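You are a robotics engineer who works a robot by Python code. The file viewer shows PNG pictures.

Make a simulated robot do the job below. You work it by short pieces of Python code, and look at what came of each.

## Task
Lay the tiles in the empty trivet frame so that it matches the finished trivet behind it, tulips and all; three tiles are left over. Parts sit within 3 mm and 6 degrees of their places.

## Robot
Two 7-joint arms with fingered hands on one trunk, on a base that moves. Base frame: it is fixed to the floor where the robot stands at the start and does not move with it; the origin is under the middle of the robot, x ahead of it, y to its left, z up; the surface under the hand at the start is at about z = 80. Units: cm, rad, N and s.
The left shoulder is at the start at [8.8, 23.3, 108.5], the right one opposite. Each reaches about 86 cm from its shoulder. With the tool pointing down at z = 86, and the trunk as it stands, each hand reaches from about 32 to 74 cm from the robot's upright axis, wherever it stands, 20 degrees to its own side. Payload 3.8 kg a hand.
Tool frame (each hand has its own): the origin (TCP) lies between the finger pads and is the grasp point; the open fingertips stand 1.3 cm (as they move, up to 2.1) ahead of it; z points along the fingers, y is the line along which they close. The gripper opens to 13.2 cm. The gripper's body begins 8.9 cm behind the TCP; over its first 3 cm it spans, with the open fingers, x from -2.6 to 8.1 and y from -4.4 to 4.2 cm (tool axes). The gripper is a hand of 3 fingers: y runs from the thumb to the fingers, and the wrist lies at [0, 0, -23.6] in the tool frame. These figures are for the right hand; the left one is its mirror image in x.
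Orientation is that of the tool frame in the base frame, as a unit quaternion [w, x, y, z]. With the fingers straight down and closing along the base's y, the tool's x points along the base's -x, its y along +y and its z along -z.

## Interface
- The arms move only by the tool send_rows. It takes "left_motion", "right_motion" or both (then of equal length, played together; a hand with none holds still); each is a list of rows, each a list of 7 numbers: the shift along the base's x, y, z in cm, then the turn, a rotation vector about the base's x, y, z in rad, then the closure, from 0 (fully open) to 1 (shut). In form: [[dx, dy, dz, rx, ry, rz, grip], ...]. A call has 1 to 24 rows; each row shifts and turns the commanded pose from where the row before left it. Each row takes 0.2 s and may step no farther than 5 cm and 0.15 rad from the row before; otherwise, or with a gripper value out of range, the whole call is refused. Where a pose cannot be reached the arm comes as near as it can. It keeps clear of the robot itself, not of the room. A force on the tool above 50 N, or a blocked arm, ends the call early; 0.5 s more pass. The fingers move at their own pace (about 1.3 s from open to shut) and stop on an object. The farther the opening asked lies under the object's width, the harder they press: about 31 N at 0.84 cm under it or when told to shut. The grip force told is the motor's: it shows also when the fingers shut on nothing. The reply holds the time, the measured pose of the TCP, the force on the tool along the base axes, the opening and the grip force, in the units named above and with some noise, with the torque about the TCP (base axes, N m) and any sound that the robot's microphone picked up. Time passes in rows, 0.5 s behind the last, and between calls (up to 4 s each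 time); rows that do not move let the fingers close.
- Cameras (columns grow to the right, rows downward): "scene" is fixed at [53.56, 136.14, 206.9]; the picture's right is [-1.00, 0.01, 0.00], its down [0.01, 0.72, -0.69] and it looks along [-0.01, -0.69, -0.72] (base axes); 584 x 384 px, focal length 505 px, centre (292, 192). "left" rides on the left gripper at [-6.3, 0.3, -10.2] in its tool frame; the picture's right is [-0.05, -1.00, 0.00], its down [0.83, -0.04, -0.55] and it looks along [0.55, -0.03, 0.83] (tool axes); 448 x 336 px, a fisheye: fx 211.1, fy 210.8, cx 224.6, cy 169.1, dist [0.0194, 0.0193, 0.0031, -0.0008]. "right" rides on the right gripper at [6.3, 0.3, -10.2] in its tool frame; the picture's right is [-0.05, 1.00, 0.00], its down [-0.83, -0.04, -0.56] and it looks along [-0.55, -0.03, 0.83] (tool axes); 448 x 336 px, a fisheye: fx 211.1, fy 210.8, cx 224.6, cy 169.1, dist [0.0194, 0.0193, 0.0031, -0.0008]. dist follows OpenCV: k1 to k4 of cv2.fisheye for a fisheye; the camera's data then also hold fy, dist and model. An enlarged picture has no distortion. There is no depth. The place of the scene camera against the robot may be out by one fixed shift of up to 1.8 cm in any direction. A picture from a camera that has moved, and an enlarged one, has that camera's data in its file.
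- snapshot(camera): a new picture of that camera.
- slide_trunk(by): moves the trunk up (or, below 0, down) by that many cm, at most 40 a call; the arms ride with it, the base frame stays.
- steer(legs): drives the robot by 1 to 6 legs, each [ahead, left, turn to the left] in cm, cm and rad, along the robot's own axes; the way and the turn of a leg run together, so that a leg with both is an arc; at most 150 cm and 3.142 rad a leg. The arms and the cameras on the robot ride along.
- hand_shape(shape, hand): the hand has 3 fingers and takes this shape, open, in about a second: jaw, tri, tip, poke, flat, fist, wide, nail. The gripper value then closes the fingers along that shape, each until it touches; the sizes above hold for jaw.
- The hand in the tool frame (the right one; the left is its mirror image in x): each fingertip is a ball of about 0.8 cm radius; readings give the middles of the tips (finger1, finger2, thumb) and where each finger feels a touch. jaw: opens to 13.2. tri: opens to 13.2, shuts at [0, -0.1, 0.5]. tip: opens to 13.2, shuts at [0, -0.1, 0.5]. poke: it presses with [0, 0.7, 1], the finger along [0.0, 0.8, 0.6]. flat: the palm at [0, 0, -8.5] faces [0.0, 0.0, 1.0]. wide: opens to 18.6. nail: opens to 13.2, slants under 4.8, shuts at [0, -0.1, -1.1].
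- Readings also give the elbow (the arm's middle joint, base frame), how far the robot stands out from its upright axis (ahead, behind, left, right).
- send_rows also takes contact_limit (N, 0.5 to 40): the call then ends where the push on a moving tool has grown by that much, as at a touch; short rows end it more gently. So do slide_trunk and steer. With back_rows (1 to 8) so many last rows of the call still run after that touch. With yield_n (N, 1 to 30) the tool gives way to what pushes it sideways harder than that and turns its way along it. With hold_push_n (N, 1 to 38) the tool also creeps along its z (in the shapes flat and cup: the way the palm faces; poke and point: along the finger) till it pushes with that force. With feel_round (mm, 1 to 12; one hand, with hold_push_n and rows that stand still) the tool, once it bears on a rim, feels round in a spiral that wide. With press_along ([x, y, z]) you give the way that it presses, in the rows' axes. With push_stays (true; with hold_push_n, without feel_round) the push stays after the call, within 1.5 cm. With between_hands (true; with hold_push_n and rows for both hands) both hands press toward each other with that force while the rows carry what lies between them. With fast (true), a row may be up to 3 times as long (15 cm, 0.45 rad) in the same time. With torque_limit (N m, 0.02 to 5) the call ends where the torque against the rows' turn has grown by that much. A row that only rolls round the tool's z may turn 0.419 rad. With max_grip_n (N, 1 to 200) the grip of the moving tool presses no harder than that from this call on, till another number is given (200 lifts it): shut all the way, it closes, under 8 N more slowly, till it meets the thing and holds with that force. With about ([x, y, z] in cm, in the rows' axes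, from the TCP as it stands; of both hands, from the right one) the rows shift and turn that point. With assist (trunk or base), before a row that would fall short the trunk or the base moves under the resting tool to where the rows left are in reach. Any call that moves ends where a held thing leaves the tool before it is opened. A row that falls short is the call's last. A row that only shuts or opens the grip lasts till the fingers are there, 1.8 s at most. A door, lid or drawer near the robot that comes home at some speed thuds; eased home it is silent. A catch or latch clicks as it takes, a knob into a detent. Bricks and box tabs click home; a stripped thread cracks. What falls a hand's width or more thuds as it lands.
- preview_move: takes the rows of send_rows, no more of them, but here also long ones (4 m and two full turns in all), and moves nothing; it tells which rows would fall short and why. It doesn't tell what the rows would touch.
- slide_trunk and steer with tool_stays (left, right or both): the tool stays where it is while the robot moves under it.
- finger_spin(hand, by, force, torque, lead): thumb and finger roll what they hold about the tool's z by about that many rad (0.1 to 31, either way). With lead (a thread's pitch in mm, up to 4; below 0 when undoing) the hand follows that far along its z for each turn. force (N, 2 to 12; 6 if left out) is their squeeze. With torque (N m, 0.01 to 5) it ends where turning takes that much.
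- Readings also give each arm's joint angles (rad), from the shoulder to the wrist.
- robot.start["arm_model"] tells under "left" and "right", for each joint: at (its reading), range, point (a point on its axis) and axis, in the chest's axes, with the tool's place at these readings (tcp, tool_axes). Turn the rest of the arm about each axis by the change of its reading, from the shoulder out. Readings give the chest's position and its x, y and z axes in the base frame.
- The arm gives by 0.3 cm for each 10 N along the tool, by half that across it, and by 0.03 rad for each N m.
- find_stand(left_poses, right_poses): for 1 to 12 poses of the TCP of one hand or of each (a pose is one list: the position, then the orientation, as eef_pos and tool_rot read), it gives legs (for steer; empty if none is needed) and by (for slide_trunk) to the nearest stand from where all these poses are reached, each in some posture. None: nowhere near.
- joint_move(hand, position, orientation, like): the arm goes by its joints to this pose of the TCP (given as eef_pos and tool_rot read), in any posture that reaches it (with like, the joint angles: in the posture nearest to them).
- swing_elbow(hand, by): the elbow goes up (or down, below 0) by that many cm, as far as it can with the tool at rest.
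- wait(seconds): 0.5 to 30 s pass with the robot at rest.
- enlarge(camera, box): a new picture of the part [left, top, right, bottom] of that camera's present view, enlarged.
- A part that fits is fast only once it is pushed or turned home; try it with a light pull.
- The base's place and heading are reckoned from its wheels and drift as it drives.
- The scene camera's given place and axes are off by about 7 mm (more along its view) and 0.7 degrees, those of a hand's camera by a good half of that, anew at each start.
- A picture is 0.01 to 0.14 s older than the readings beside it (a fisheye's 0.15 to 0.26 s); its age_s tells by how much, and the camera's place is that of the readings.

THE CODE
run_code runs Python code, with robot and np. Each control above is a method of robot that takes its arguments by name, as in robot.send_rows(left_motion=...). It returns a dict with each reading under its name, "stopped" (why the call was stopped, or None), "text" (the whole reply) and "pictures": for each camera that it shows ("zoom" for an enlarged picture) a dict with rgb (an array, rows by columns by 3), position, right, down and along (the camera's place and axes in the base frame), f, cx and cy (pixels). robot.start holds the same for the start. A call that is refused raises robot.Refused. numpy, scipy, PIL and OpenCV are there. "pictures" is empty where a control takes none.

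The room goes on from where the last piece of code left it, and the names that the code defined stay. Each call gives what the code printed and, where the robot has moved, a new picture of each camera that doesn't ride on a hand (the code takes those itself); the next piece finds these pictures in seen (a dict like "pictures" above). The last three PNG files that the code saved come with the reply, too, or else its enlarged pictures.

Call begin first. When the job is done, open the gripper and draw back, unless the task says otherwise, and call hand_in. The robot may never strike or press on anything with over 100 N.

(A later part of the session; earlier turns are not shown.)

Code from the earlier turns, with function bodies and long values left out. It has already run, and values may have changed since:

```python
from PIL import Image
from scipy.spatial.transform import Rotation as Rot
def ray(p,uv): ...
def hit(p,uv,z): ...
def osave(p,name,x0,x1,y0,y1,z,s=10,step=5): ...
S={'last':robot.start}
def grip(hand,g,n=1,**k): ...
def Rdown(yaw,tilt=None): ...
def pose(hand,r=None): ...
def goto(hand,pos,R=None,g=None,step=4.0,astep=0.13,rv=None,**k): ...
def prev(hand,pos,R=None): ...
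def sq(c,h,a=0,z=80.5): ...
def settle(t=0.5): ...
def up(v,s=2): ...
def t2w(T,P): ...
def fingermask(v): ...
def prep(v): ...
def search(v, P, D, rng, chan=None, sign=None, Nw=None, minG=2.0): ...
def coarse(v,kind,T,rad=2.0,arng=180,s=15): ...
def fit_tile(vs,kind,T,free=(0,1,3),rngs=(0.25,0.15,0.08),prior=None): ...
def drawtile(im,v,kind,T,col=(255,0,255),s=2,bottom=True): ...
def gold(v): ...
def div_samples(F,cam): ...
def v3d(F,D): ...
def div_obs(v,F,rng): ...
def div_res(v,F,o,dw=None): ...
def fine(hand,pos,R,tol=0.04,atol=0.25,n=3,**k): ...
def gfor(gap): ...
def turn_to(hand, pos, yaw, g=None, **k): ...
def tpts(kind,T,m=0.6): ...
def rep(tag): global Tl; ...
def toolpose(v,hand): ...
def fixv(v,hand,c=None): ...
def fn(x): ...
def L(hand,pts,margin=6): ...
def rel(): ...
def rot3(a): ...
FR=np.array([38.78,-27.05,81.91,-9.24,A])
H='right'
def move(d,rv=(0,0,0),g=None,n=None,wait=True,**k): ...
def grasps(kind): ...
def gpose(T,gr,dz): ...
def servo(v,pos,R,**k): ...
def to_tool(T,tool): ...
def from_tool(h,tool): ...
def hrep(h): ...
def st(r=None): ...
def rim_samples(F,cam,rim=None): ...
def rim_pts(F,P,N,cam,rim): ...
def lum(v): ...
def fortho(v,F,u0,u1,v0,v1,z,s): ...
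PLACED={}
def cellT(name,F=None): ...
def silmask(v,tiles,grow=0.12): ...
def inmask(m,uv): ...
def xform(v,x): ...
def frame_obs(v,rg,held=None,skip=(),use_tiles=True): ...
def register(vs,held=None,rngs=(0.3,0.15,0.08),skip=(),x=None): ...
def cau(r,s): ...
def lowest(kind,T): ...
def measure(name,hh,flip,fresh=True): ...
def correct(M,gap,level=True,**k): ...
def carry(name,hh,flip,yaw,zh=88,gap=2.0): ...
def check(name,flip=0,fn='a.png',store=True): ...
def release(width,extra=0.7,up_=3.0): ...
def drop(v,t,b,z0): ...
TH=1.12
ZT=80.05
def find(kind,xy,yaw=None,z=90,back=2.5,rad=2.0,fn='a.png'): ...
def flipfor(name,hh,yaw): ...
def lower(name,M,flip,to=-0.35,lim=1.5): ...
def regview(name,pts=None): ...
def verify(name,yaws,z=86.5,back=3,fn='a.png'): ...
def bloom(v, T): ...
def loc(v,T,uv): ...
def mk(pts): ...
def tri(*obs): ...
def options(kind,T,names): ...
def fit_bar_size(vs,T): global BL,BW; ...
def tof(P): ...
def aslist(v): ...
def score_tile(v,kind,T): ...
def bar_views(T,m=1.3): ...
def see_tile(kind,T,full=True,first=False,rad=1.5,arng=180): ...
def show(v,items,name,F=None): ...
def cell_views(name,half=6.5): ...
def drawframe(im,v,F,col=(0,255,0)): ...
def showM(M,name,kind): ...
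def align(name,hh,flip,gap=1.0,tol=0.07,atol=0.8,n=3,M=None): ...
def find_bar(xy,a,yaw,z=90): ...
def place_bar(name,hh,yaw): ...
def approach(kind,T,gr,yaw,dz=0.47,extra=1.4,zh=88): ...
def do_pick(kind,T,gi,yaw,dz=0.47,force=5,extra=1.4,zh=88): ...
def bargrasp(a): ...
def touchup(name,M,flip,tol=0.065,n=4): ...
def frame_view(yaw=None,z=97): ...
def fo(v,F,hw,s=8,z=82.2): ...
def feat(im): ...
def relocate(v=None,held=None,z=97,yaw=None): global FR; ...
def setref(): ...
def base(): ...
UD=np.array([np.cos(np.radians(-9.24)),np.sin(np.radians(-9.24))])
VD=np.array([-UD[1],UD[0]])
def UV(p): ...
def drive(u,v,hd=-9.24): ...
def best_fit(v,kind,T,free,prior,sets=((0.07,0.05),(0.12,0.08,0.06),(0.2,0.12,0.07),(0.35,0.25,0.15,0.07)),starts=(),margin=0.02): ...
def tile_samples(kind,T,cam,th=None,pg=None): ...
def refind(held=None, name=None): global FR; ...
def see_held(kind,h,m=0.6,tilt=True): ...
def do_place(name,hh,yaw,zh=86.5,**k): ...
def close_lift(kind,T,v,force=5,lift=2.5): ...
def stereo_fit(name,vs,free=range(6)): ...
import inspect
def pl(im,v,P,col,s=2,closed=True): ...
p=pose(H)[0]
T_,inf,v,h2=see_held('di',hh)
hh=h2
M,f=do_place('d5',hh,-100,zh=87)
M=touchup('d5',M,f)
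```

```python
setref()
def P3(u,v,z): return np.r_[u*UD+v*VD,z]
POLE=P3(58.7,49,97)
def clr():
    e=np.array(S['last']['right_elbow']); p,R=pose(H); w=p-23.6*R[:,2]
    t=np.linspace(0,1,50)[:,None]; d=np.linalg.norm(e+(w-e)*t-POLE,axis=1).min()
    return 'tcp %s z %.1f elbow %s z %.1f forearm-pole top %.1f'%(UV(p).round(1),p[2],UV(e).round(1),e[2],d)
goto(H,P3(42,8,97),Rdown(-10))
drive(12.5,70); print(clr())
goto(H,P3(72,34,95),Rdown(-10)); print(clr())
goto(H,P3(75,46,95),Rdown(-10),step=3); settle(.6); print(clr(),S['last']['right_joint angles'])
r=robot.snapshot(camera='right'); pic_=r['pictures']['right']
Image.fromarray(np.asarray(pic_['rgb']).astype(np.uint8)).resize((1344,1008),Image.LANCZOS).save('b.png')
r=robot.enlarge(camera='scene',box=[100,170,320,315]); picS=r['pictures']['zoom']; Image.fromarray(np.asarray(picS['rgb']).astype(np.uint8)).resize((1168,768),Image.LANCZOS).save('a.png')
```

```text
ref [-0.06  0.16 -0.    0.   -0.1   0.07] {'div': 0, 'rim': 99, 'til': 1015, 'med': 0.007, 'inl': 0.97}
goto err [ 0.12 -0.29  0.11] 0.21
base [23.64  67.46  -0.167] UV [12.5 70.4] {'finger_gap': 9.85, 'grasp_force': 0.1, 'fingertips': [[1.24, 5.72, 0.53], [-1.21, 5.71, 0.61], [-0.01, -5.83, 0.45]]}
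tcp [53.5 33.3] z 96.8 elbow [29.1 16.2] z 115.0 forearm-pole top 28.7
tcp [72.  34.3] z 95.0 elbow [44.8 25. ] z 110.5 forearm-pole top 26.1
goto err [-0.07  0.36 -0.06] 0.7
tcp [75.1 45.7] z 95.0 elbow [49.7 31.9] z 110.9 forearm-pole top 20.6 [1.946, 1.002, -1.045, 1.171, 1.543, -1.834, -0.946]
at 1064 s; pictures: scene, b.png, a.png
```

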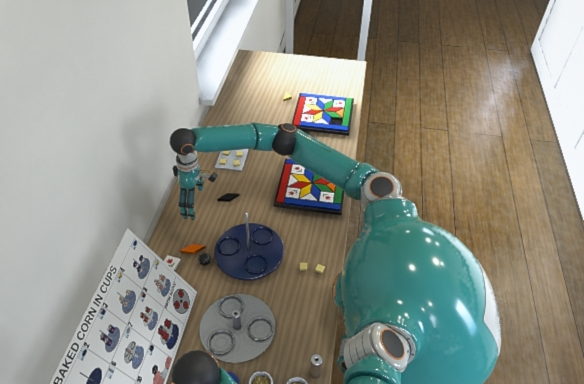

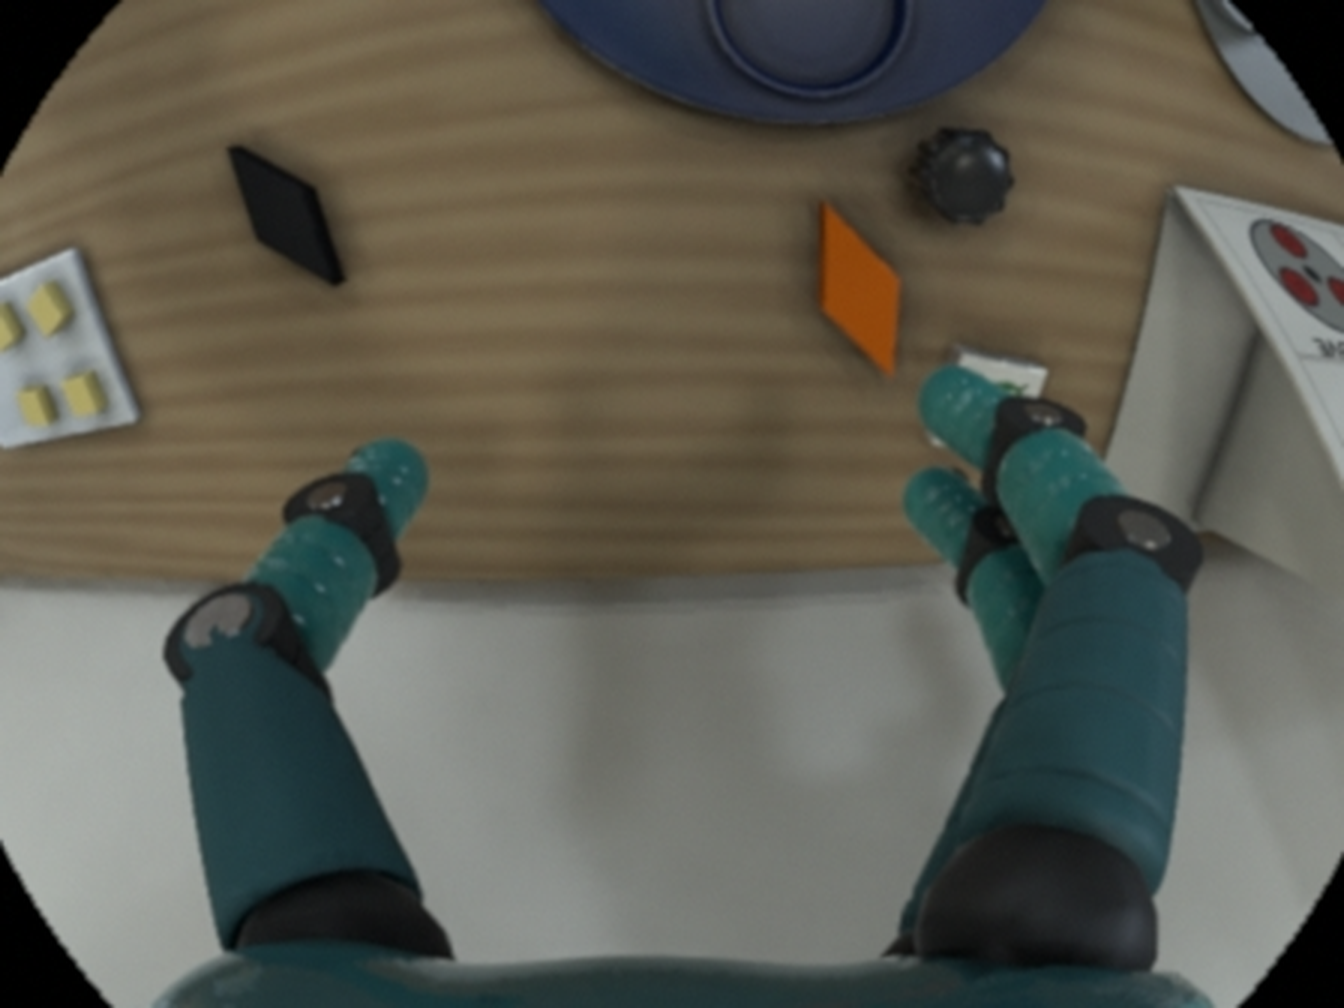

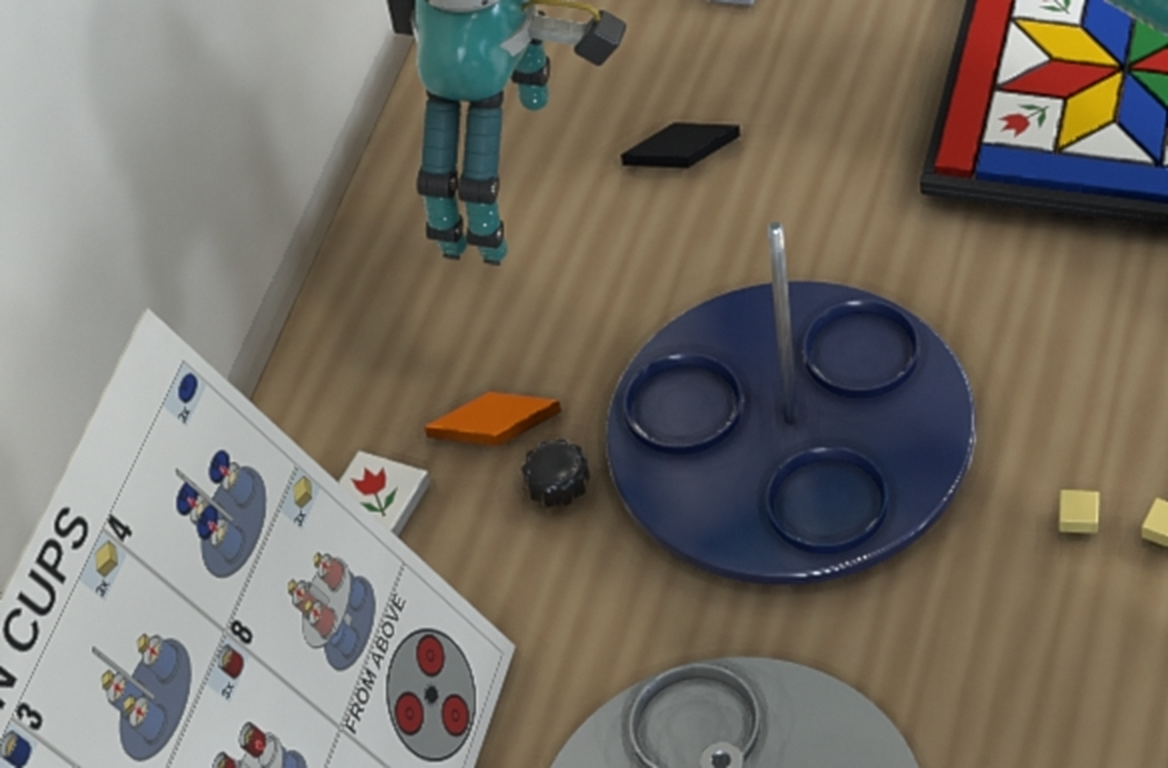

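```python
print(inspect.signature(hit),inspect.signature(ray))
goto(H,P3(76,53,93),Rdown(-10),step=3); settle(.6); print(clr())
r=robot.snapshot(camera='right'); pic2=r['pictures']['right']
Image.fromarray(np.asarray(pic2['rgb']).astype(np.uint8)).resize((1344,1008),Image.LANCZOS).save('b.png')
osave(pic2,'a.png',74,102,30,62,80.05,s=28,step=2)
def sray(p,u,v):
    d=np.array(p['along'])+np.array(p['right'])*(u-p['cx'])/p['f']+np.array(p['down'])*(v-p['cy'])/p['f']; return np.array(p['position']),d
for nm,(u,v) in dict(bot=(515,648),top=(148,309),tul=(378,488),poleb=(790,418),polet=(775,225)).items():
    o,d=sray(picS,u/2,v/2)
    q=o+d*(80.3-o[2])/d[2]; print(nm,'on table',UV(q).round(1))
    for V in (49,64,66,68):
        t=(V-o[:2]@VD)/(d[:2]@VD); q=o+d*t; print('   V',V,UV(q).round(1),round(q[2],1))
```

```text
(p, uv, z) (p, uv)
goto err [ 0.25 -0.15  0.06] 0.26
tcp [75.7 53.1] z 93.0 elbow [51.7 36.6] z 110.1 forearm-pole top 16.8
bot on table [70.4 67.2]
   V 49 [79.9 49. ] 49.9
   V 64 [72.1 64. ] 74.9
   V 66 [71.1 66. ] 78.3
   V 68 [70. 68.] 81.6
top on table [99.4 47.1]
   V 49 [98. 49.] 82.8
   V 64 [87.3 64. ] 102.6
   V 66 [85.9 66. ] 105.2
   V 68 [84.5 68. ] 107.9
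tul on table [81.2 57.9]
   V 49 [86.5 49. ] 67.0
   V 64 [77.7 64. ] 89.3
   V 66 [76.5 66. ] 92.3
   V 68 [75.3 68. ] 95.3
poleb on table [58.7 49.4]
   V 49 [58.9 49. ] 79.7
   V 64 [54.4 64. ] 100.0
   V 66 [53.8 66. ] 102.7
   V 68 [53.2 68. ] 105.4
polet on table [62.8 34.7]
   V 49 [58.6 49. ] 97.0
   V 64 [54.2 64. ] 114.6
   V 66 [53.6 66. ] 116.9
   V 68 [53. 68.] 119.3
at 1065 s; pictures: scene, b.png, a.png
```

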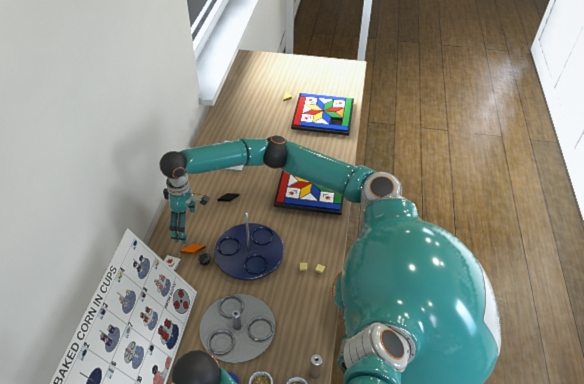

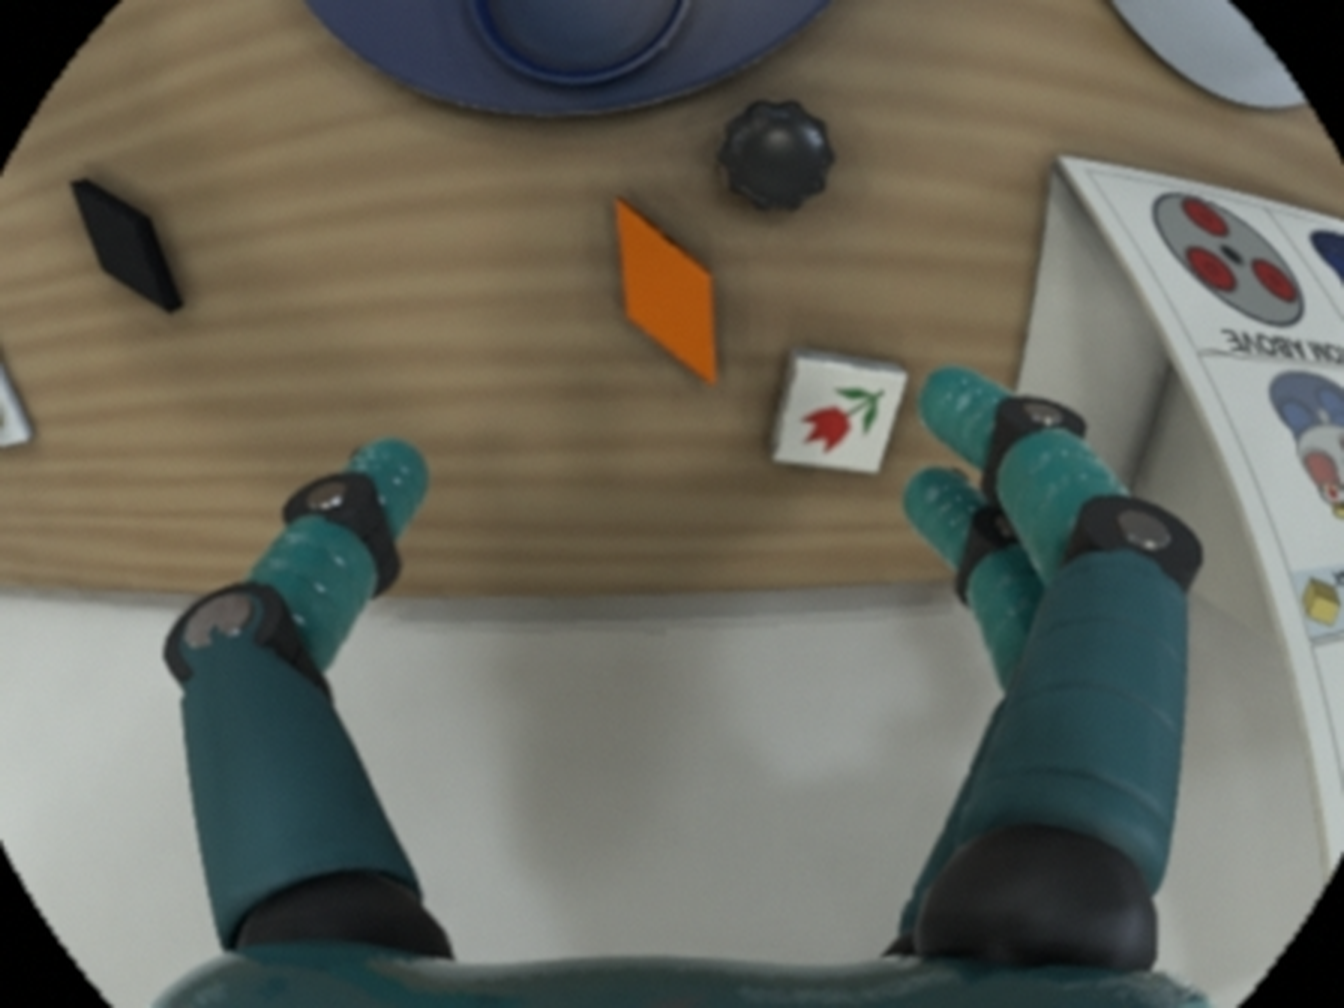

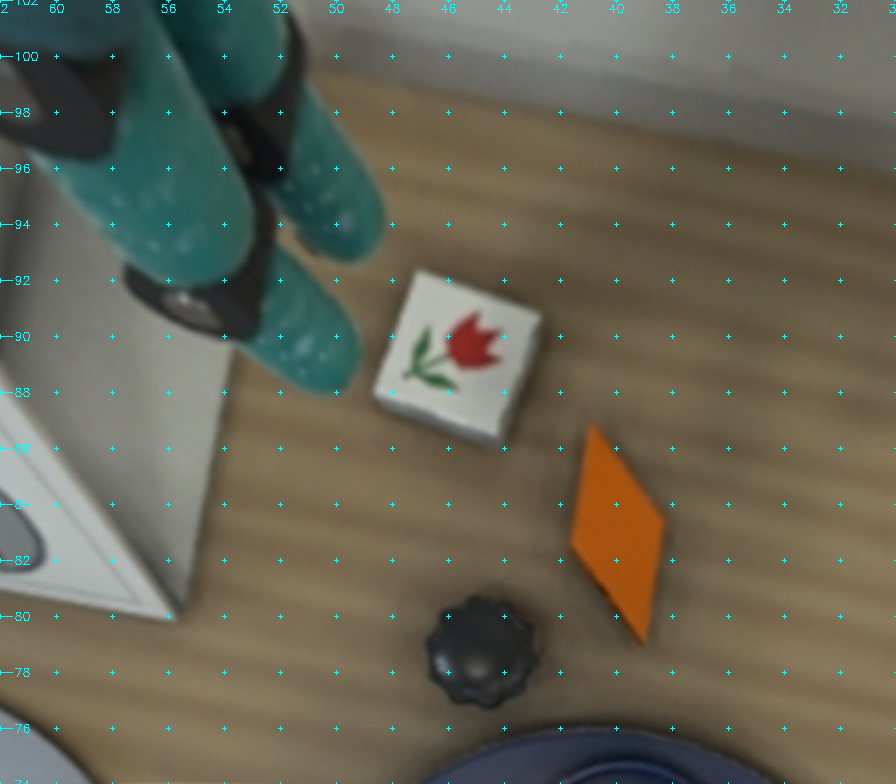

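```python
grip(H,gfor(4.5+2.2))
turn_to(H,P3(76,51,92),70); print(clr(),S['last']['right_joint angles'])
goto(H,P3(79,55.5,89),Rdown(70),step=2); settle(.6); print(clr(),S['last']['right_joint angles'])
T,inf,v=see_tile('sq',[88.7,45.4,ZT+TH,0,0,0],first=True,full=False,rad=2); print(T.round(2),inf)
v=L(H,tpts('sq',T)); T=bloom(v,T); show(v,[('sq',T)],'a.png')
print(grasps('sq')); options('sq',T,['s1']); print(UV(T),cellT('s1'))
r=robot.enlarge(camera='scene',box=[100,130,340,288]); Image.fromarray(np.asarray(r['pictures']['zoom']['rgb']).astype(np.uint8)).resize((1168,768),Image.LANCZOS).save('b.png')
```

```text
tcp [76.1 51. ] z 91.9 elbow [51.3 35.2] z 110.0 forearm-pole top 17.1 [1.934, 0.876, -1.079, 1.115, 1.522, -1.773, -2.297]
tcp [78.9 55.3] z 88.8 elbow [52.8 41.3] z 108.3 forearm-pole top 13.1 [1.955, 0.691, -1.107, 0.887, 1.461, -1.71, -2.346]
[89.1  45.7  81.17 70.71  0.    0.  ] {'n': 94, 'of': 111, 'inl': 89, 'med': 0.013, 's': 0.46, 'per': [1.0, 1.0, 0.8, 0.9, 0.3]}
bloom scores [-22.  29.  95.  31.] tile yaw -109.3
[(0, array([0., 0.]), 4.5), (90, array([0., 0.]), 4.5), (180, array([0., 0.]), 4.5), (270, array([0., 0.]), 4.5)]
0 pick -109 {'s1': [80]}
1 pick -19 {'s1': [-190]}
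2 pick 71 {'s1': [-100]}
3 pick -199 {'s1': [-10]}
[80.60182166 59.41803938] [ 33.69078404 -20.90152539  82.61        80.45514589   0.
   0.        ]
at 1071 s; pictures: scene, a.png, b.png
```

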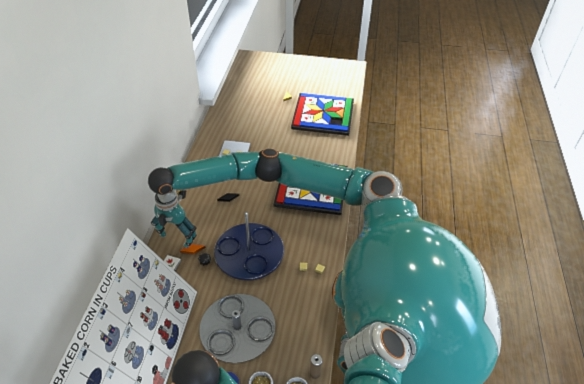

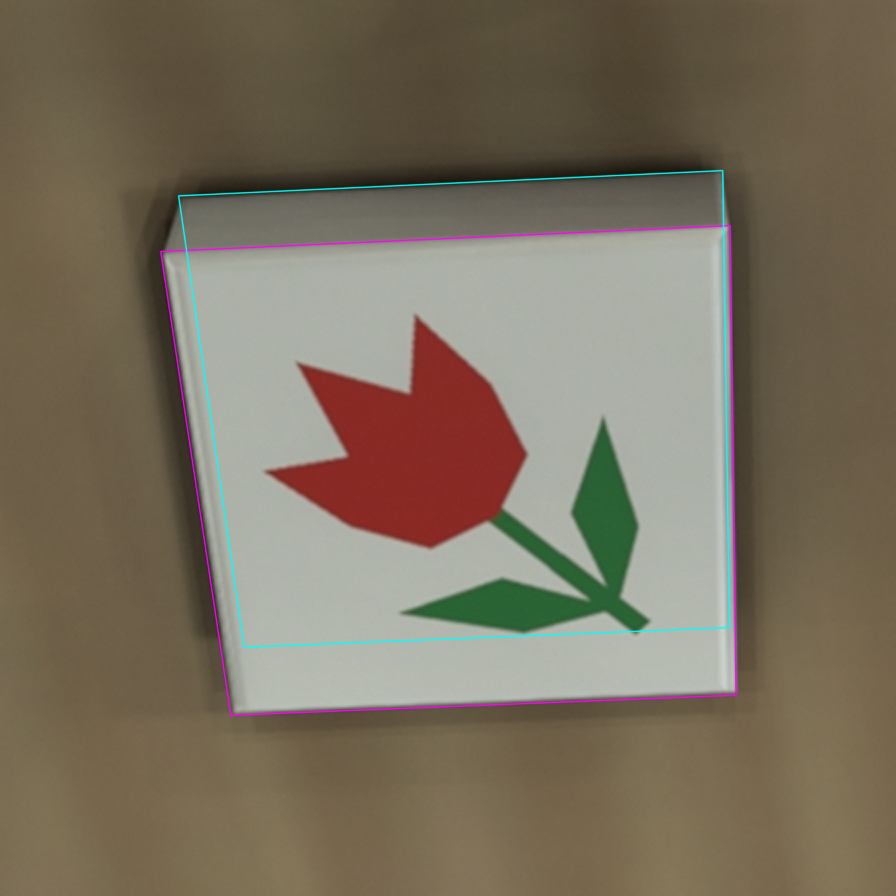

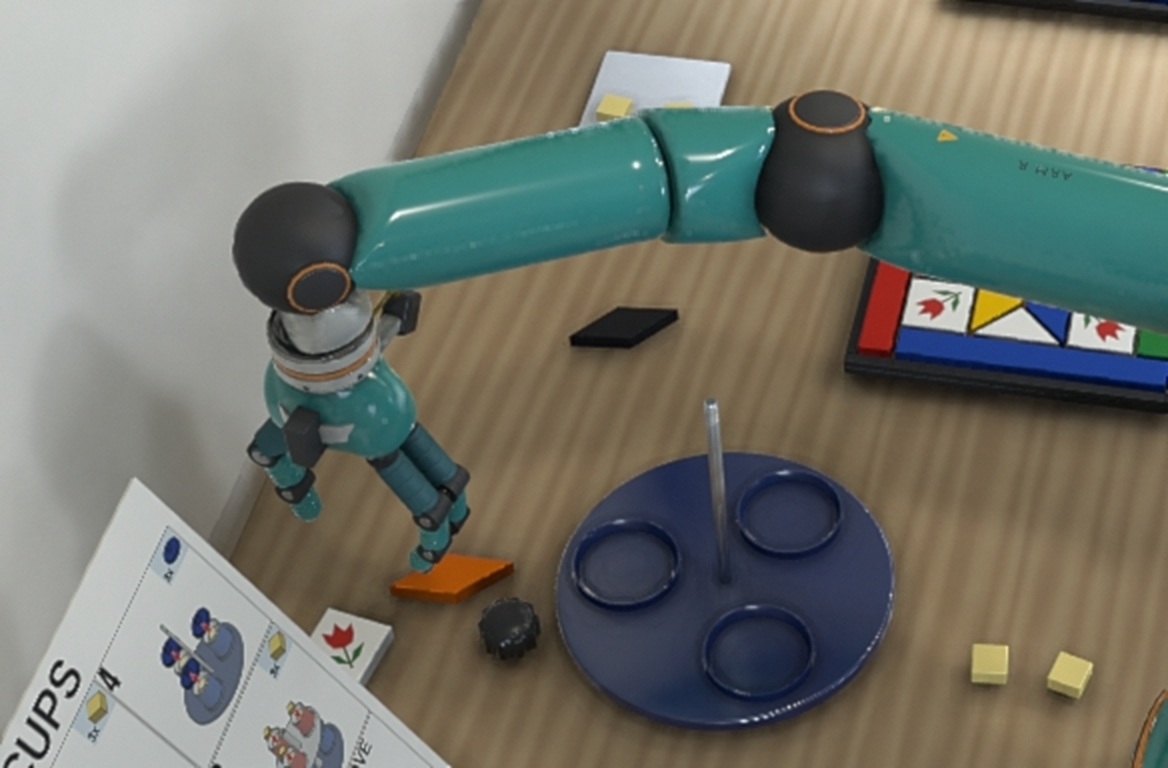

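```python
pos_,R_=gpose(np.r_[T[:2],ZT+TH,T[3:]],grasps('sq')[2],0.47); print(pos_,prev(H,pos_,R_))
goto(H,np.r_[pos_[:2],86.5],R_,g=gfor(5.9),step=1,contact_limit=3); print(clr())
goto(H,np.r_[pos_[:2],84],R_,step=1,contact_limit=3); settle(.6); print(clr(),S['last']['right_joint angles'],st())
r=robot.enlarge(camera='scene',box=[100,150,340,308]); Image.fromarray(np.asarray(r['pictures']['zoom']['rgb']).astype(np.uint8)).resize((1168,768),Image.LANCZOS).save('b.png')
r=robot.snapshot(camera='right'); pic2=r['pictures']['right']
Image.fromarray(np.asarray(pic2['rgb']).astype(np.uint8)).resize((1120,840),Image.LANCZOS).save('a.png')
```

```text
[89.04954381 45.72131148 81.64      ] every row is in reach
right fingertips at the last pose, as now bent (base frame): [[84.7, 46.1, 81.3], [85.6, 48.3, 81.3], [93.2, 44.4, 81.4]]
tcp [80.6 59.5] z 86.5 elbow [53.6 46.8] z 108.1 forearm-pole top 11.5
tcp [80.7 59.6] z 84.2 elbow [53.3 47.4] z 106.5 forearm-pole top 9.8 [1.953, 0.49, -1.126, 0.609, 1.408, -1.627, -2.447] {'mean force': [-0.16, -0.25, 0.0], 'finger_gap': 5.8, 'grasp_force': 0.0, 'fingertips': [[1.19, 3.73, 0.51], [-1.23, 3.76, 0.65], [0.0, -3.77, 0.45]]}
at 1076 s; pictures: scene, b.png, a.png
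```

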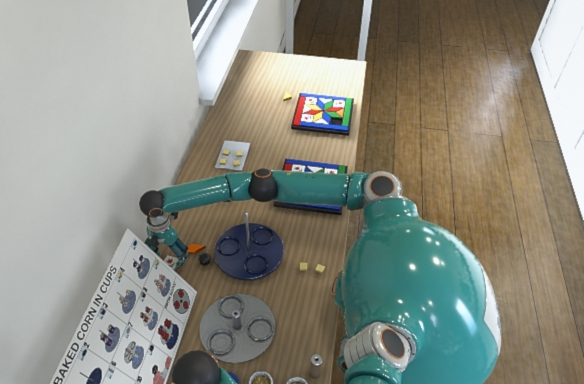

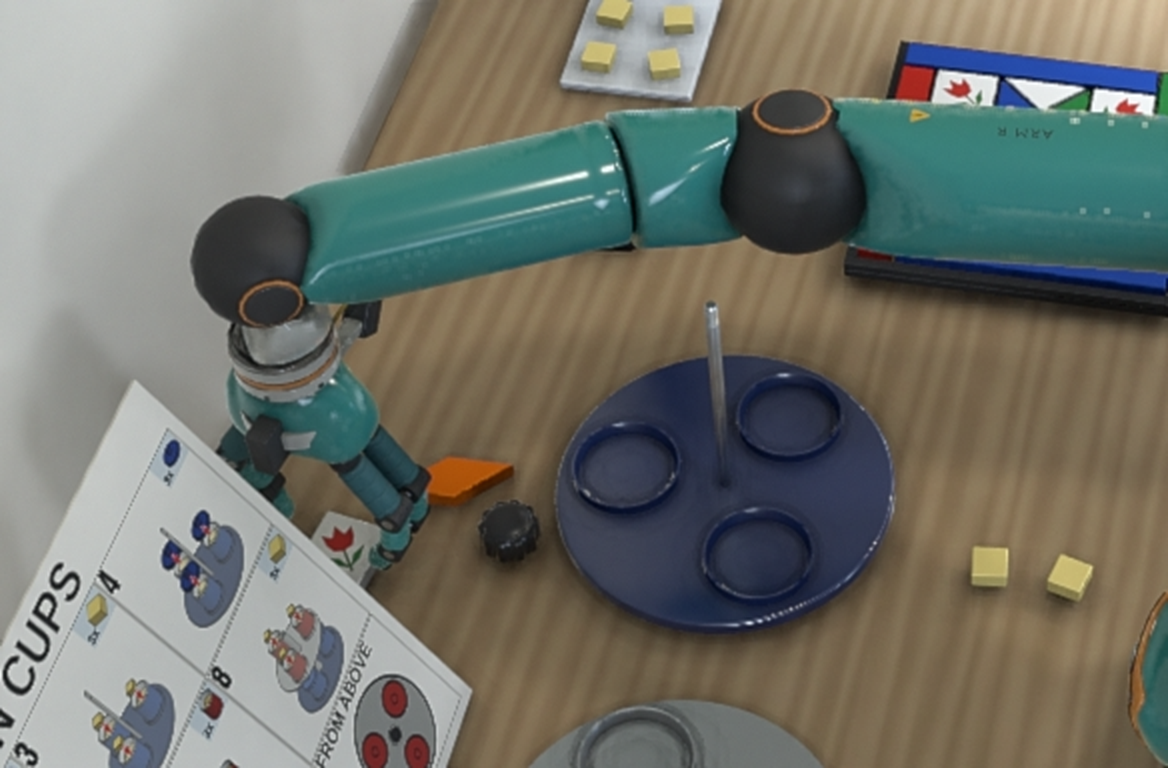

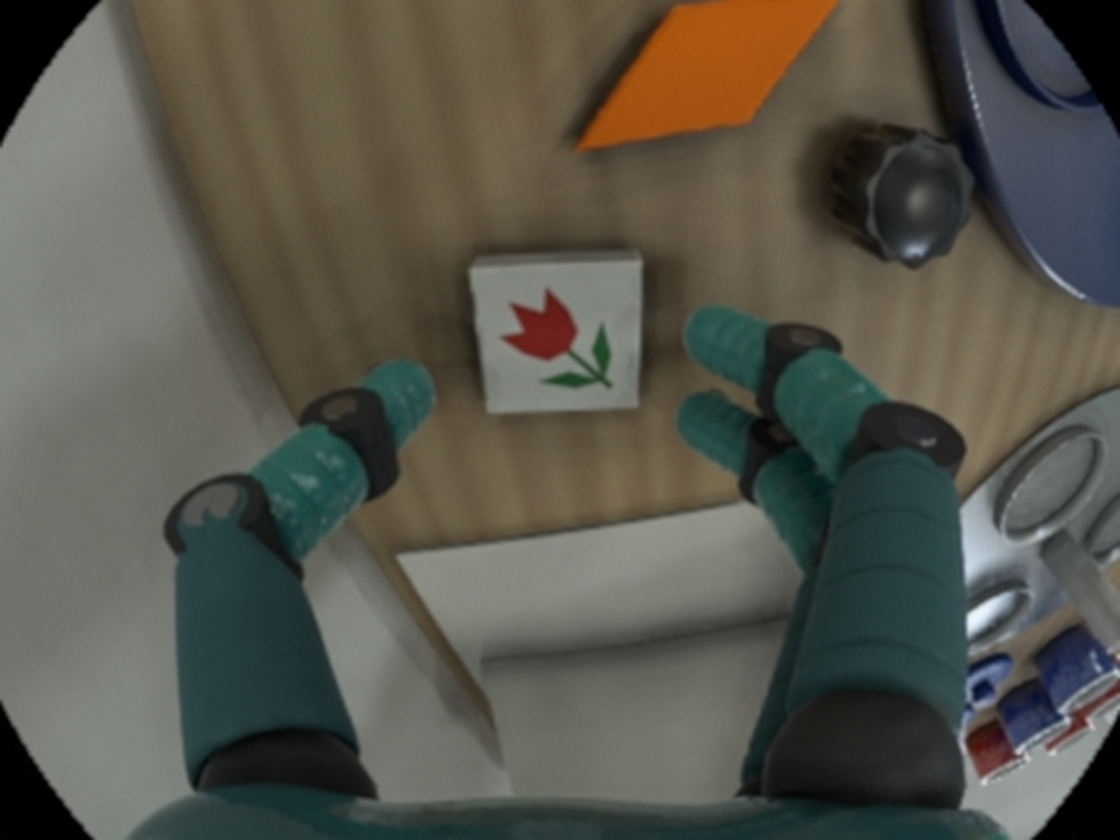

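```python
S['yaw']=70.7
hh=do_pick('sq',T,2,70.7,zh=84)
print(clr(),st())
```

```text
hover [  89.12   45.83   81.24 -109.1     0.      0.  ] {'n': 111, 'of': 111, 'inl': 117, 'med': 0.003, 's': 0.94, 'per': [1.0, 1.0, 1.0, 1.0, 1.0]}
down [  89.16   45.72   81.15 -109.15    0.      0.  ] 0.94 err [ 0.01  0.02 -0.01] 0.08 tcp z 81.65
in hand [-0.02 -0.05  0.49] tilt [-0.  -0.2] tcp z 81.65
{'mean force': [0.27, 0.01, -0.1], 'finger_gap': 3.89, 'grasp_force': 5.2, 'fingertips': [[1.29, 2.78, 0.61], [-1.13, 2.78, 0.65], [0.05, -2.91, 0.35]], 'touch': [[1.27, 2.22, 0.56], [-1.14, 2.29, 0.54], [0.03, -2.21, 0.5]]}
lifted in hand [-0.03 -0.06  0.52] tilt [-0.  -0.2] {'n': 80, 'of': 96, 'inl': 86, 'med': 0.003, 's': 0.78, 'per': [0.6, 1.0, 0.3, 1.0, 1.0]}
tcp [80.6 59.5] z 83.2 elbow [53.5 46.7] z 105.9 forearm-pole top 9.1 {'mean force': [-0.11, -0.05, -0.38], 'finger_gap': 3.89, 'grasp_force': 5.5, 'fingertips': [[1.29, 2.78, 0.61], [-1.13, 2.78, 0.65], [0.05, -2.91, 0.35]], 'touch': [[1.24, 2.14, 0.63], [-1.18, 2.21, 0.59], [-0.01, -2.28, 0.49]]}
at 1083 s; pictures: scene, a.png
```

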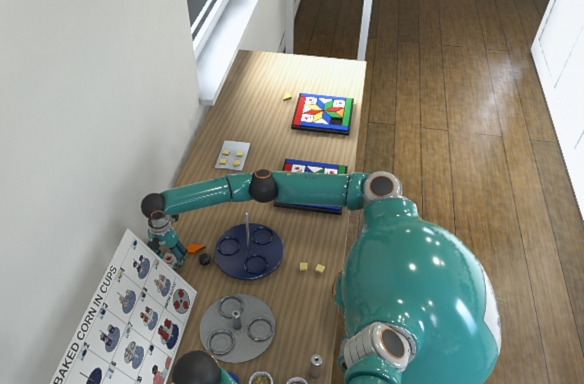

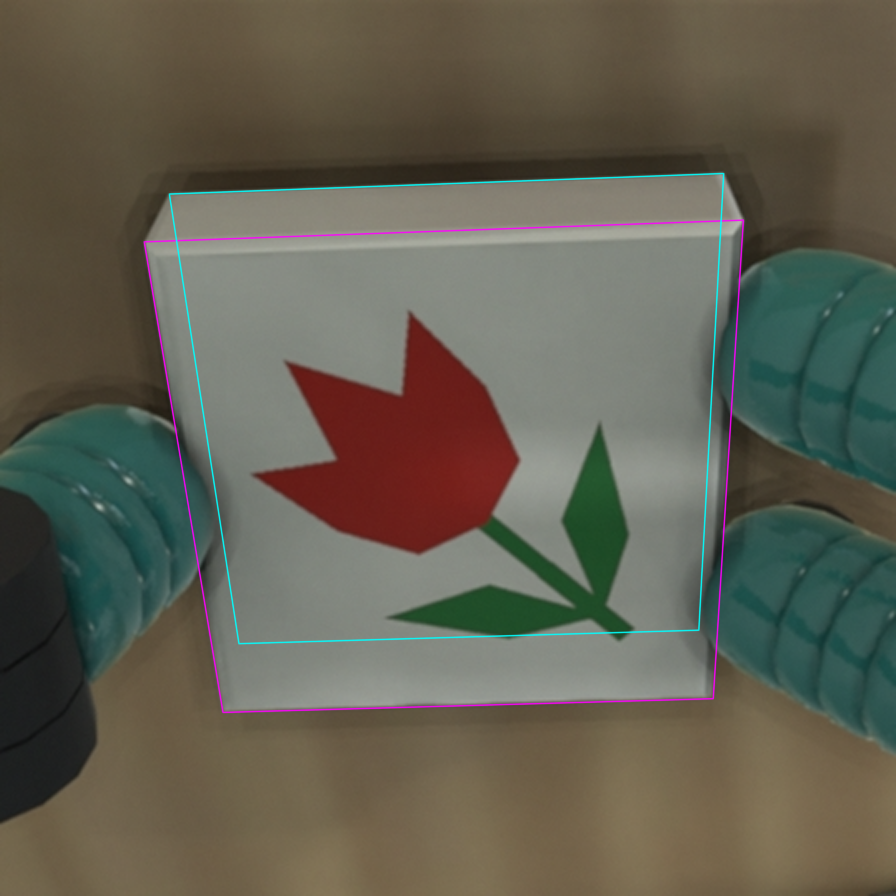

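```python
p=pose(H)[0]; goto(H,[p[0],p[1]-0.5,87.5],step=1.5)
turn_to(H,P3(77,48,88),65,step=2.5); print(clr())
turn_to(H,P3(73,33,88),20,step=3); print(clr())
turn_to(H,P3(55,23,88),-50,step=3); print(clr())
T_,inf,v,h2=see_held('sq',hh); print(hrep(h2),inf,st())
drive(1,45)
turn_to(H,[38,-26.5,89.5],-100,step=3); settle(.6)
T_,inf,v,h2=see_held('sq',hh); print(hrep(h2),inf,st()); hh=h2
fi=refind(('sq',hh)); print(FR,S['last']['right_joint angles'])
```

```text
tcp [76.9 47.9] z 88.0 elbow [50.8 33.9] z 107.6 forearm-pole top 15.7
goto err [-0.28  0.02  0.15] 0.32
tcp [73.3 33. ] z 87.8 elbow [44.6 24.6] z 108.0 forearm-pole top 23.6
goto err [ 0.23  0.03 -0.2 ] 0.44
tcp [54.8 22.9] z 88.2 elbow [26.  16.1] z 116.5 forearm-pole top 30.1
in hand [-0.04 -0.07  0.52] tilt [-0.  -0.2] {'n': 82, 'of': 96, 'inl': 88, 'med': 0.003, 's': 0.78, 'per': [0.6, 1.0, 0.3, 1.0, 1.0]} {'finger_gap': 3.88, 'grasp_force': 4.9, 'fingertips': [[1.29, 2.78, 0.61], [-1.13, 2.78, 0.65], [0.05, -2.91, 0.35]], 'touch': [[1.23, 2.24, 0.55], [-1.09, 2.22, 0.6], [0.03, -2.22, 0.55]]}
base [ 7.81  44.97  -0.167] UV [ 0.5 45.6] {'finger_gap': 3.88, 'grasp_force': 4.9, 'fingertips': [[1.29, 2.78, 0.61], [-1.13, 2.78, 0.65], [0.05, -2.91, 0.35]], 'touch': [[1.19, 2.16, 0.61], [-0.99, 2.17, 0.7], [0.01, -2.12, 0.48]]}
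in hand [-0.04 -0.06  0.52] tilt [-0.  -0.2] {'n': 72, 'of': 96, 'inl': 78, 'med': 0.004, 's': 0.72, 'per': [0.6, 0.4, 0.5, 1.0, 1.0]} {'mean force': [0.04, -0.26, -0.61], 'finger_gap': 3.88, 'grasp_force': 5.0, 'fingertips': [[1.29, 2.78, 0.61], [-1.13, 2.78, 0.65], [0.05, -2.91, 0.35]], 'touch': [[1.17, 2.24, 0.61], [-1.06, 2.2, 0.6], [-0.05, -2.22, 0.44]]}
refind shift [ 0.27  0.13 -0.16] dz -0.02 {'div': 0, 'rim': 51, 'til': 442, 'med': 0.018, 'inl': 0.76}
[ 38.74618871 -27.4891658   81.91        -9.70977663   4.83      ] [1.262, 1.929, -1.026, 1.241, 1.941, -1.452, -0.286]
at 1095 s; pictures: scene, c.png
```

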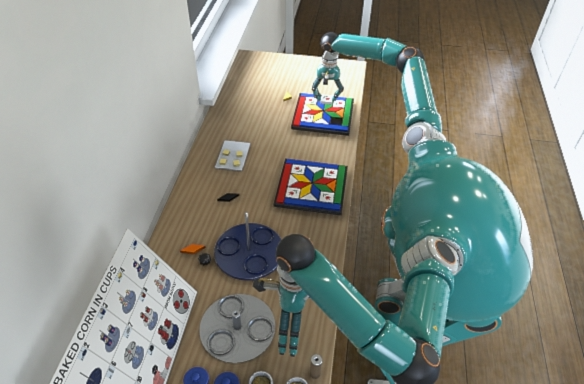

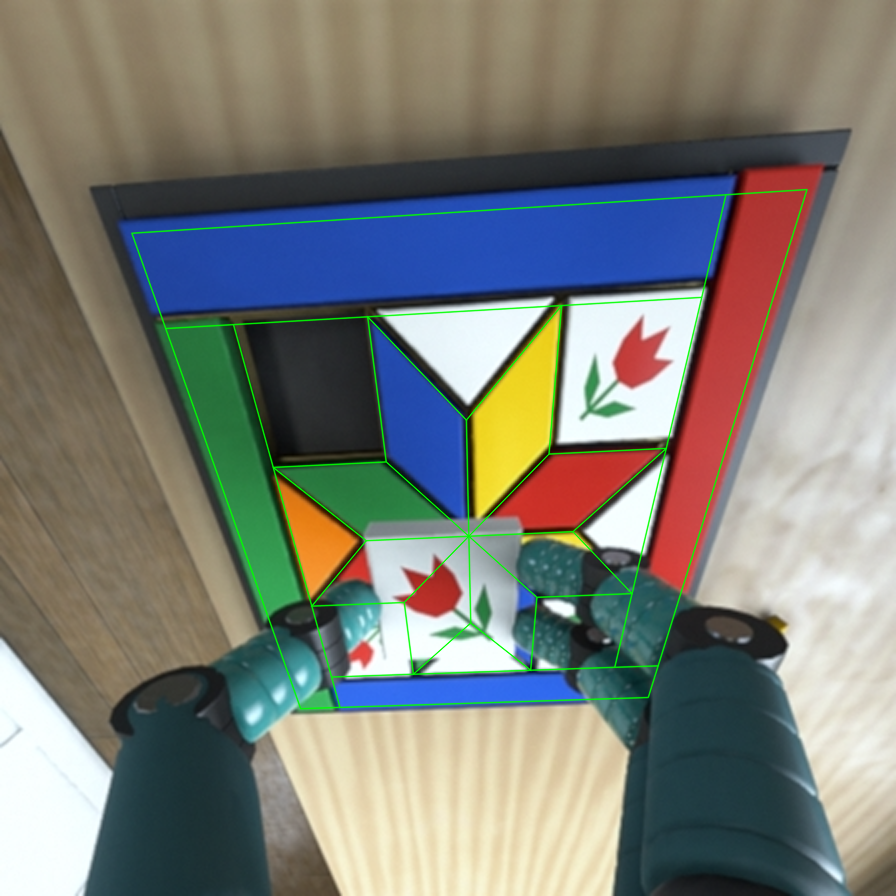

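```python
v=L(H,sq(FR,12.5,FR[3],82)); F0=FR.copy(); res=[]
for dx in (-0.4,0,0.4,0.8):
    for dy in (0,0.4,0.8):
        FR[:]=F0; FR[:2]+=[dx,dy]
        for it in range(2):
            x,fi=register([v],('sq',hh),rngs=(0.3,0.15,0.08)); p=v['tool'][0]
            Mx=Rot.from_rotvec(np.radians(x[3:])).as_matrix(); c=p+Mx.T@(FR[:3]-p-x[:3]); FR[:2]=c[:2]; FR[3]-=x[5]
        res.append((fi['inl']*(fi['til']+fi['rim']),FR.copy(),fi)); print(dx,dy,FR[[0,1,3]].round(2),round(c[2]-FR[2],2),fi)
b_=max(res,key=lambda a:a[0]); FR[:]=b_[1]; print(FR)
im=up(v); drawframe(im,v,FR); Image.fromarray(im).save('c.png')
```

```text
-0.4 0 [ 38.74 -27.57  -9.52] 0.01 {'div': 0, 'rim': 51, 'til': 410, 'med': 0.015, 'inl': 0.76}
-0.4 0.4 [ 38.81 -27.16  -9.47] 0.03 {'div': 0, 'rim': 86, 'til': 626, 'med': 0.008, 'inl': 0.92}
-0.4 0.8 [ 38.88 -26.91  -9.45] 0.06 {'div': 0, 'rim': 53, 'til': 530, 'med': 0.018, 'inl': 0.7}
0 0 [ 38.81 -27.16  -9.47] 0.02 {'div': 0, 'rim': 86, 'til': 626, 'med': 0.008, 'inl': 0.92}
0 0.4 [ 38.81 -27.16  -9.47] 0.03 {'div': 0, 'rim': 86, 'til': 626, 'med': 0.008, 'inl': 0.92}
0 0.8 [ 38.88 -26.92  -9.44] 0.06 {'div': 0, 'rim': 55, 'til': 540, 'med': 0.019, 'inl': 0.7}
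0.4 0 [ 38.81 -27.16  -9.47] 0.02 {'div': 0, 'rim': 86, 'til': 626, 'med': 0.008, 'inl': 0.92}
0.4 0.4 [ 38.81 -27.16  -9.47] 0.02 {'div': 0, 'rim': 86, 'til': 626, 'med': 0.008, 'inl': 0.92}
0.4 0.8 [ 38.9  -26.64  -9.49] 0.04 {'div': 0, 'rim': 54, 'til': 335, 'med': 0.009, 'inl': 0.88}
0.8 0 [ 39.98 -27.36  -9.36] 0.03 {'div': 0, 'rim': 37, 'til': 290, 'med': 0.015, 'inl': 0.7}
0.8 0.4 [ 39.93 -27.35  -9.38] 0.03 {'div': 0, 'rim': 37, 'til': 289, 'med': 0.017, 'inl': 0.7}
0.8 0.8 [ 39.7  -26.53  -9.6 ] -0.0 {'div': 0, 'rim': 2, 'til': 217, 'med': 0.02, 'inl': 0.69}
[ 38.81050478 -27.16134936  81.91        -9.46903156   4.83      ]
at 1095 s; pictures: c.png
```

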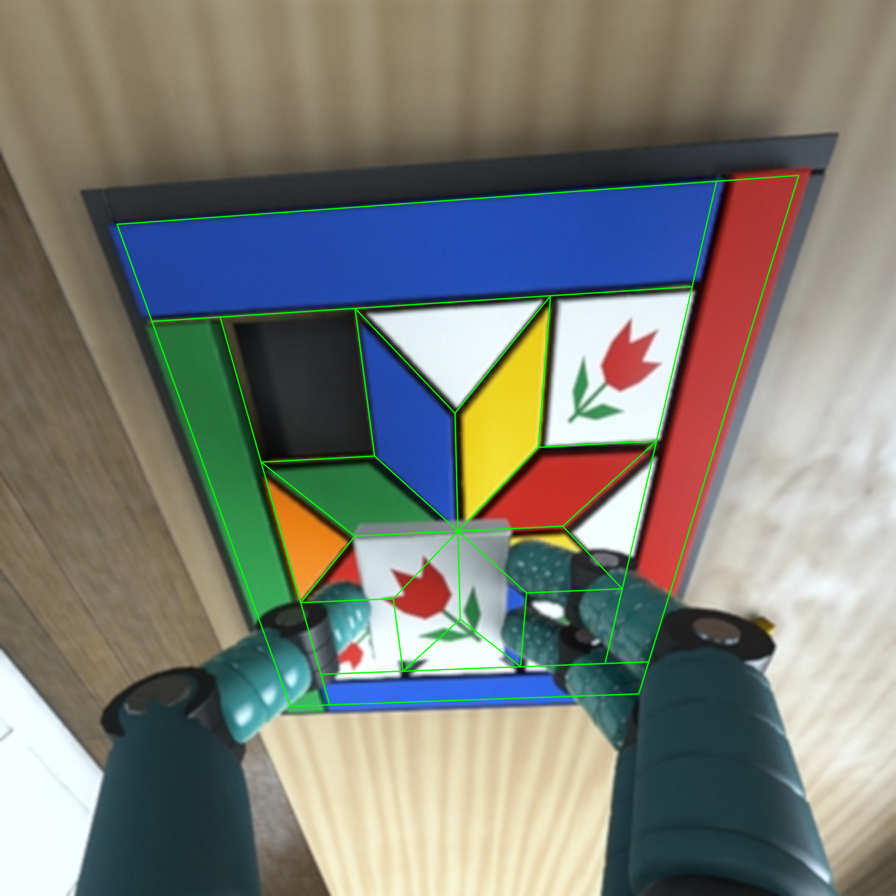

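```python
M,f=do_place('s1',hh,-100,zh=87)
M=touchup('s1',M,f)
showM(M,'b.png','sq'); print(M['exy'],M['ea'],M['top'],hrep(M['h']),st())
```

```text
err [0.05 0.21] yaw 0.53 tilt [ 0.  -0.1] bottom over dividers 1.90..1.92 | tile 83 / 96 0.007 | frame {'div': 0, 'rim': 46, 'til': 873, 'med': 0.009, 'inl': 0.94} [ 0.    0.   -0.05 -0.21 -0.08  0.03]
 err [ 0.04 -0.06] yaw 0.07 tilt [-0.  -0.7] bottom over dividers 0.94..1.00 | tile 82 / 96 0.006 | frame {'div': 0, 'rim': 46, 'til': 907, 'med': 0.008, 'inl': 0.95} [-0.19  0.04 -0.14 -0.23 -0.07  0.03]
 err [-0.03  0.06] yaw -0.01 tilt [-0.  -0.7] bottom over dividers 1.30..1.36 | tile 84 / 96 0.005 | frame {'div': 0, 'rim': 44, 'til': 887, 'med': 0.008, 'inl': 0.94} [-0.08 -0.1  -0.1  -0.23 -0.15  0.03]
STOPPED: stopped in row 10 (right hand): the force on the tool changed by as much as was asked; the commanded pose now lies on the row's line, as far along as the tool got
{'mean force': [-0.16, -0.28, 0.58], 'finger_gap': 4.03, 'grasp_force': 5.4, 'fingertips': [[1.21, 2.82, 0.57], [-1.19, 2.85, 0.44], [-0.03, -2.89, 0.4]], 'touch': [[1.2, 2.18, 0.56], [-1.12, 2.15, 0.51], [0.01, -2.34, 0.59]]}
 err [ 0.04 -0.02] yaw -0.21 tilt [ 0.  -0.8] bottom over dividers 0.55..0.62 | tile 88 / 96 0.005 | frame {'div': 0, 'rim': 45, 'til': 814, 'med': 0.011, 'inl': 0.79} [-0.   -0.07 -0.17 -0.24 -0.16 -0.45]
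in hand [-0.04 -0.06  0.48] tilt [-0.  -0.2] {'n': 82, 'of': 96, 'inl': 88, 'med': 0.005, 's': 0.74, 'per': [0.6, 1.0, 0.5, 1.0, 1.0]}
[ 0.03704012 -0.02180228] -0.21004941166535218 0.6171058264155533 in hand [-0.04 -0.06  0.48] tilt [-0.  -0.2] {'mean force': [-0.16, -0.28, 0.58], 'finger_gap': 4.03, 'grasp_force': 5.4, 'fingertips': [[1.21, 2.82, 0.57], [-1.19, 2.85, 0.44], [-0.03, -2.89, 0.4]], 'touch': [[1.2, 2.18, 0.56], [-1.12, 2.15, 0.51], [0.01, -2.34, 0.59]]}
at 1103 s; pictures: scene, b.png
```

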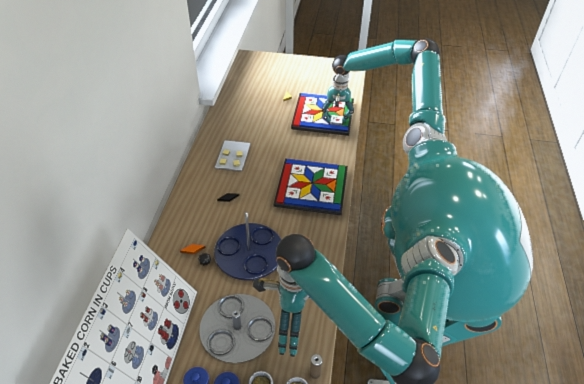

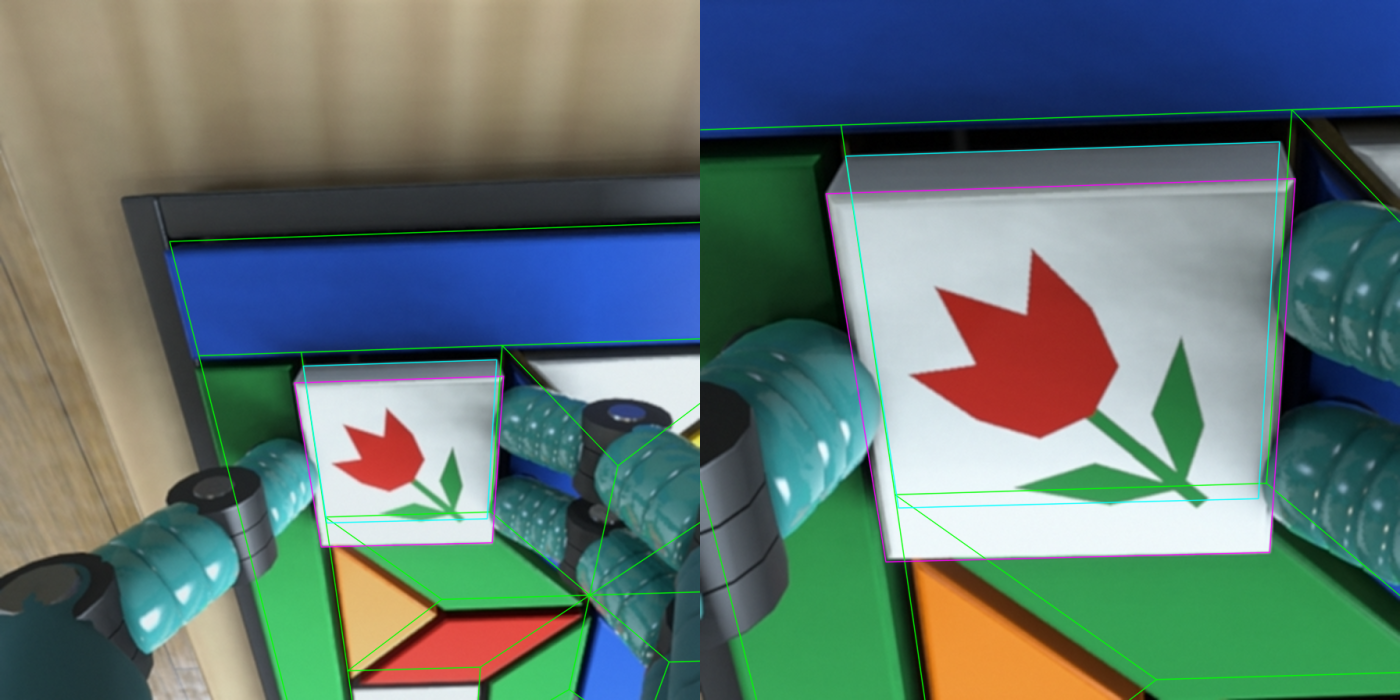

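```python
for i in range(3):
    M=measure('s1',M['h'],f)
showM(M,'b.png','sq')
```

```text
err [ 0.04 -0.01] yaw -0.20 tilt [ 0.  -0.8] bottom over dividers 0.54..0.61 | tile 87 / 96 0.005 | frame {'div': 0, 'rim': 45, 'til': 805, 'med': 0.01, 'inl': 0.82} [-0.01 -0.09 -0.18 -0.24 -0.15 -0.46]
 err [ 0.04 -0.02] yaw -0.20 tilt [ 0.  -0.8] bottom over dividers 0.54..0.61 | tile 87 / 96 0.005 | frame {'div': 0, 'rim': 45, 'til': 811, 'med': 0.01, 'inl': 0.8} [-0.01 -0.08 -0.17 -0.24 -0.16 -0.46]
 err [ 0.04 -0.02] yaw -0.20 tilt [ 0.  -0.8] bottom over dividers 0.54..0.61 | tile 87 / 96 0.005 | frame {'div': 0, 'rim': 45, 'til': 818, 'med': 0.01, 'inl': 0.79} [-0.01 -0.08 -0.17 -0.24 -0.16 -0.45]
at 1103 s; pictures: b.png
```

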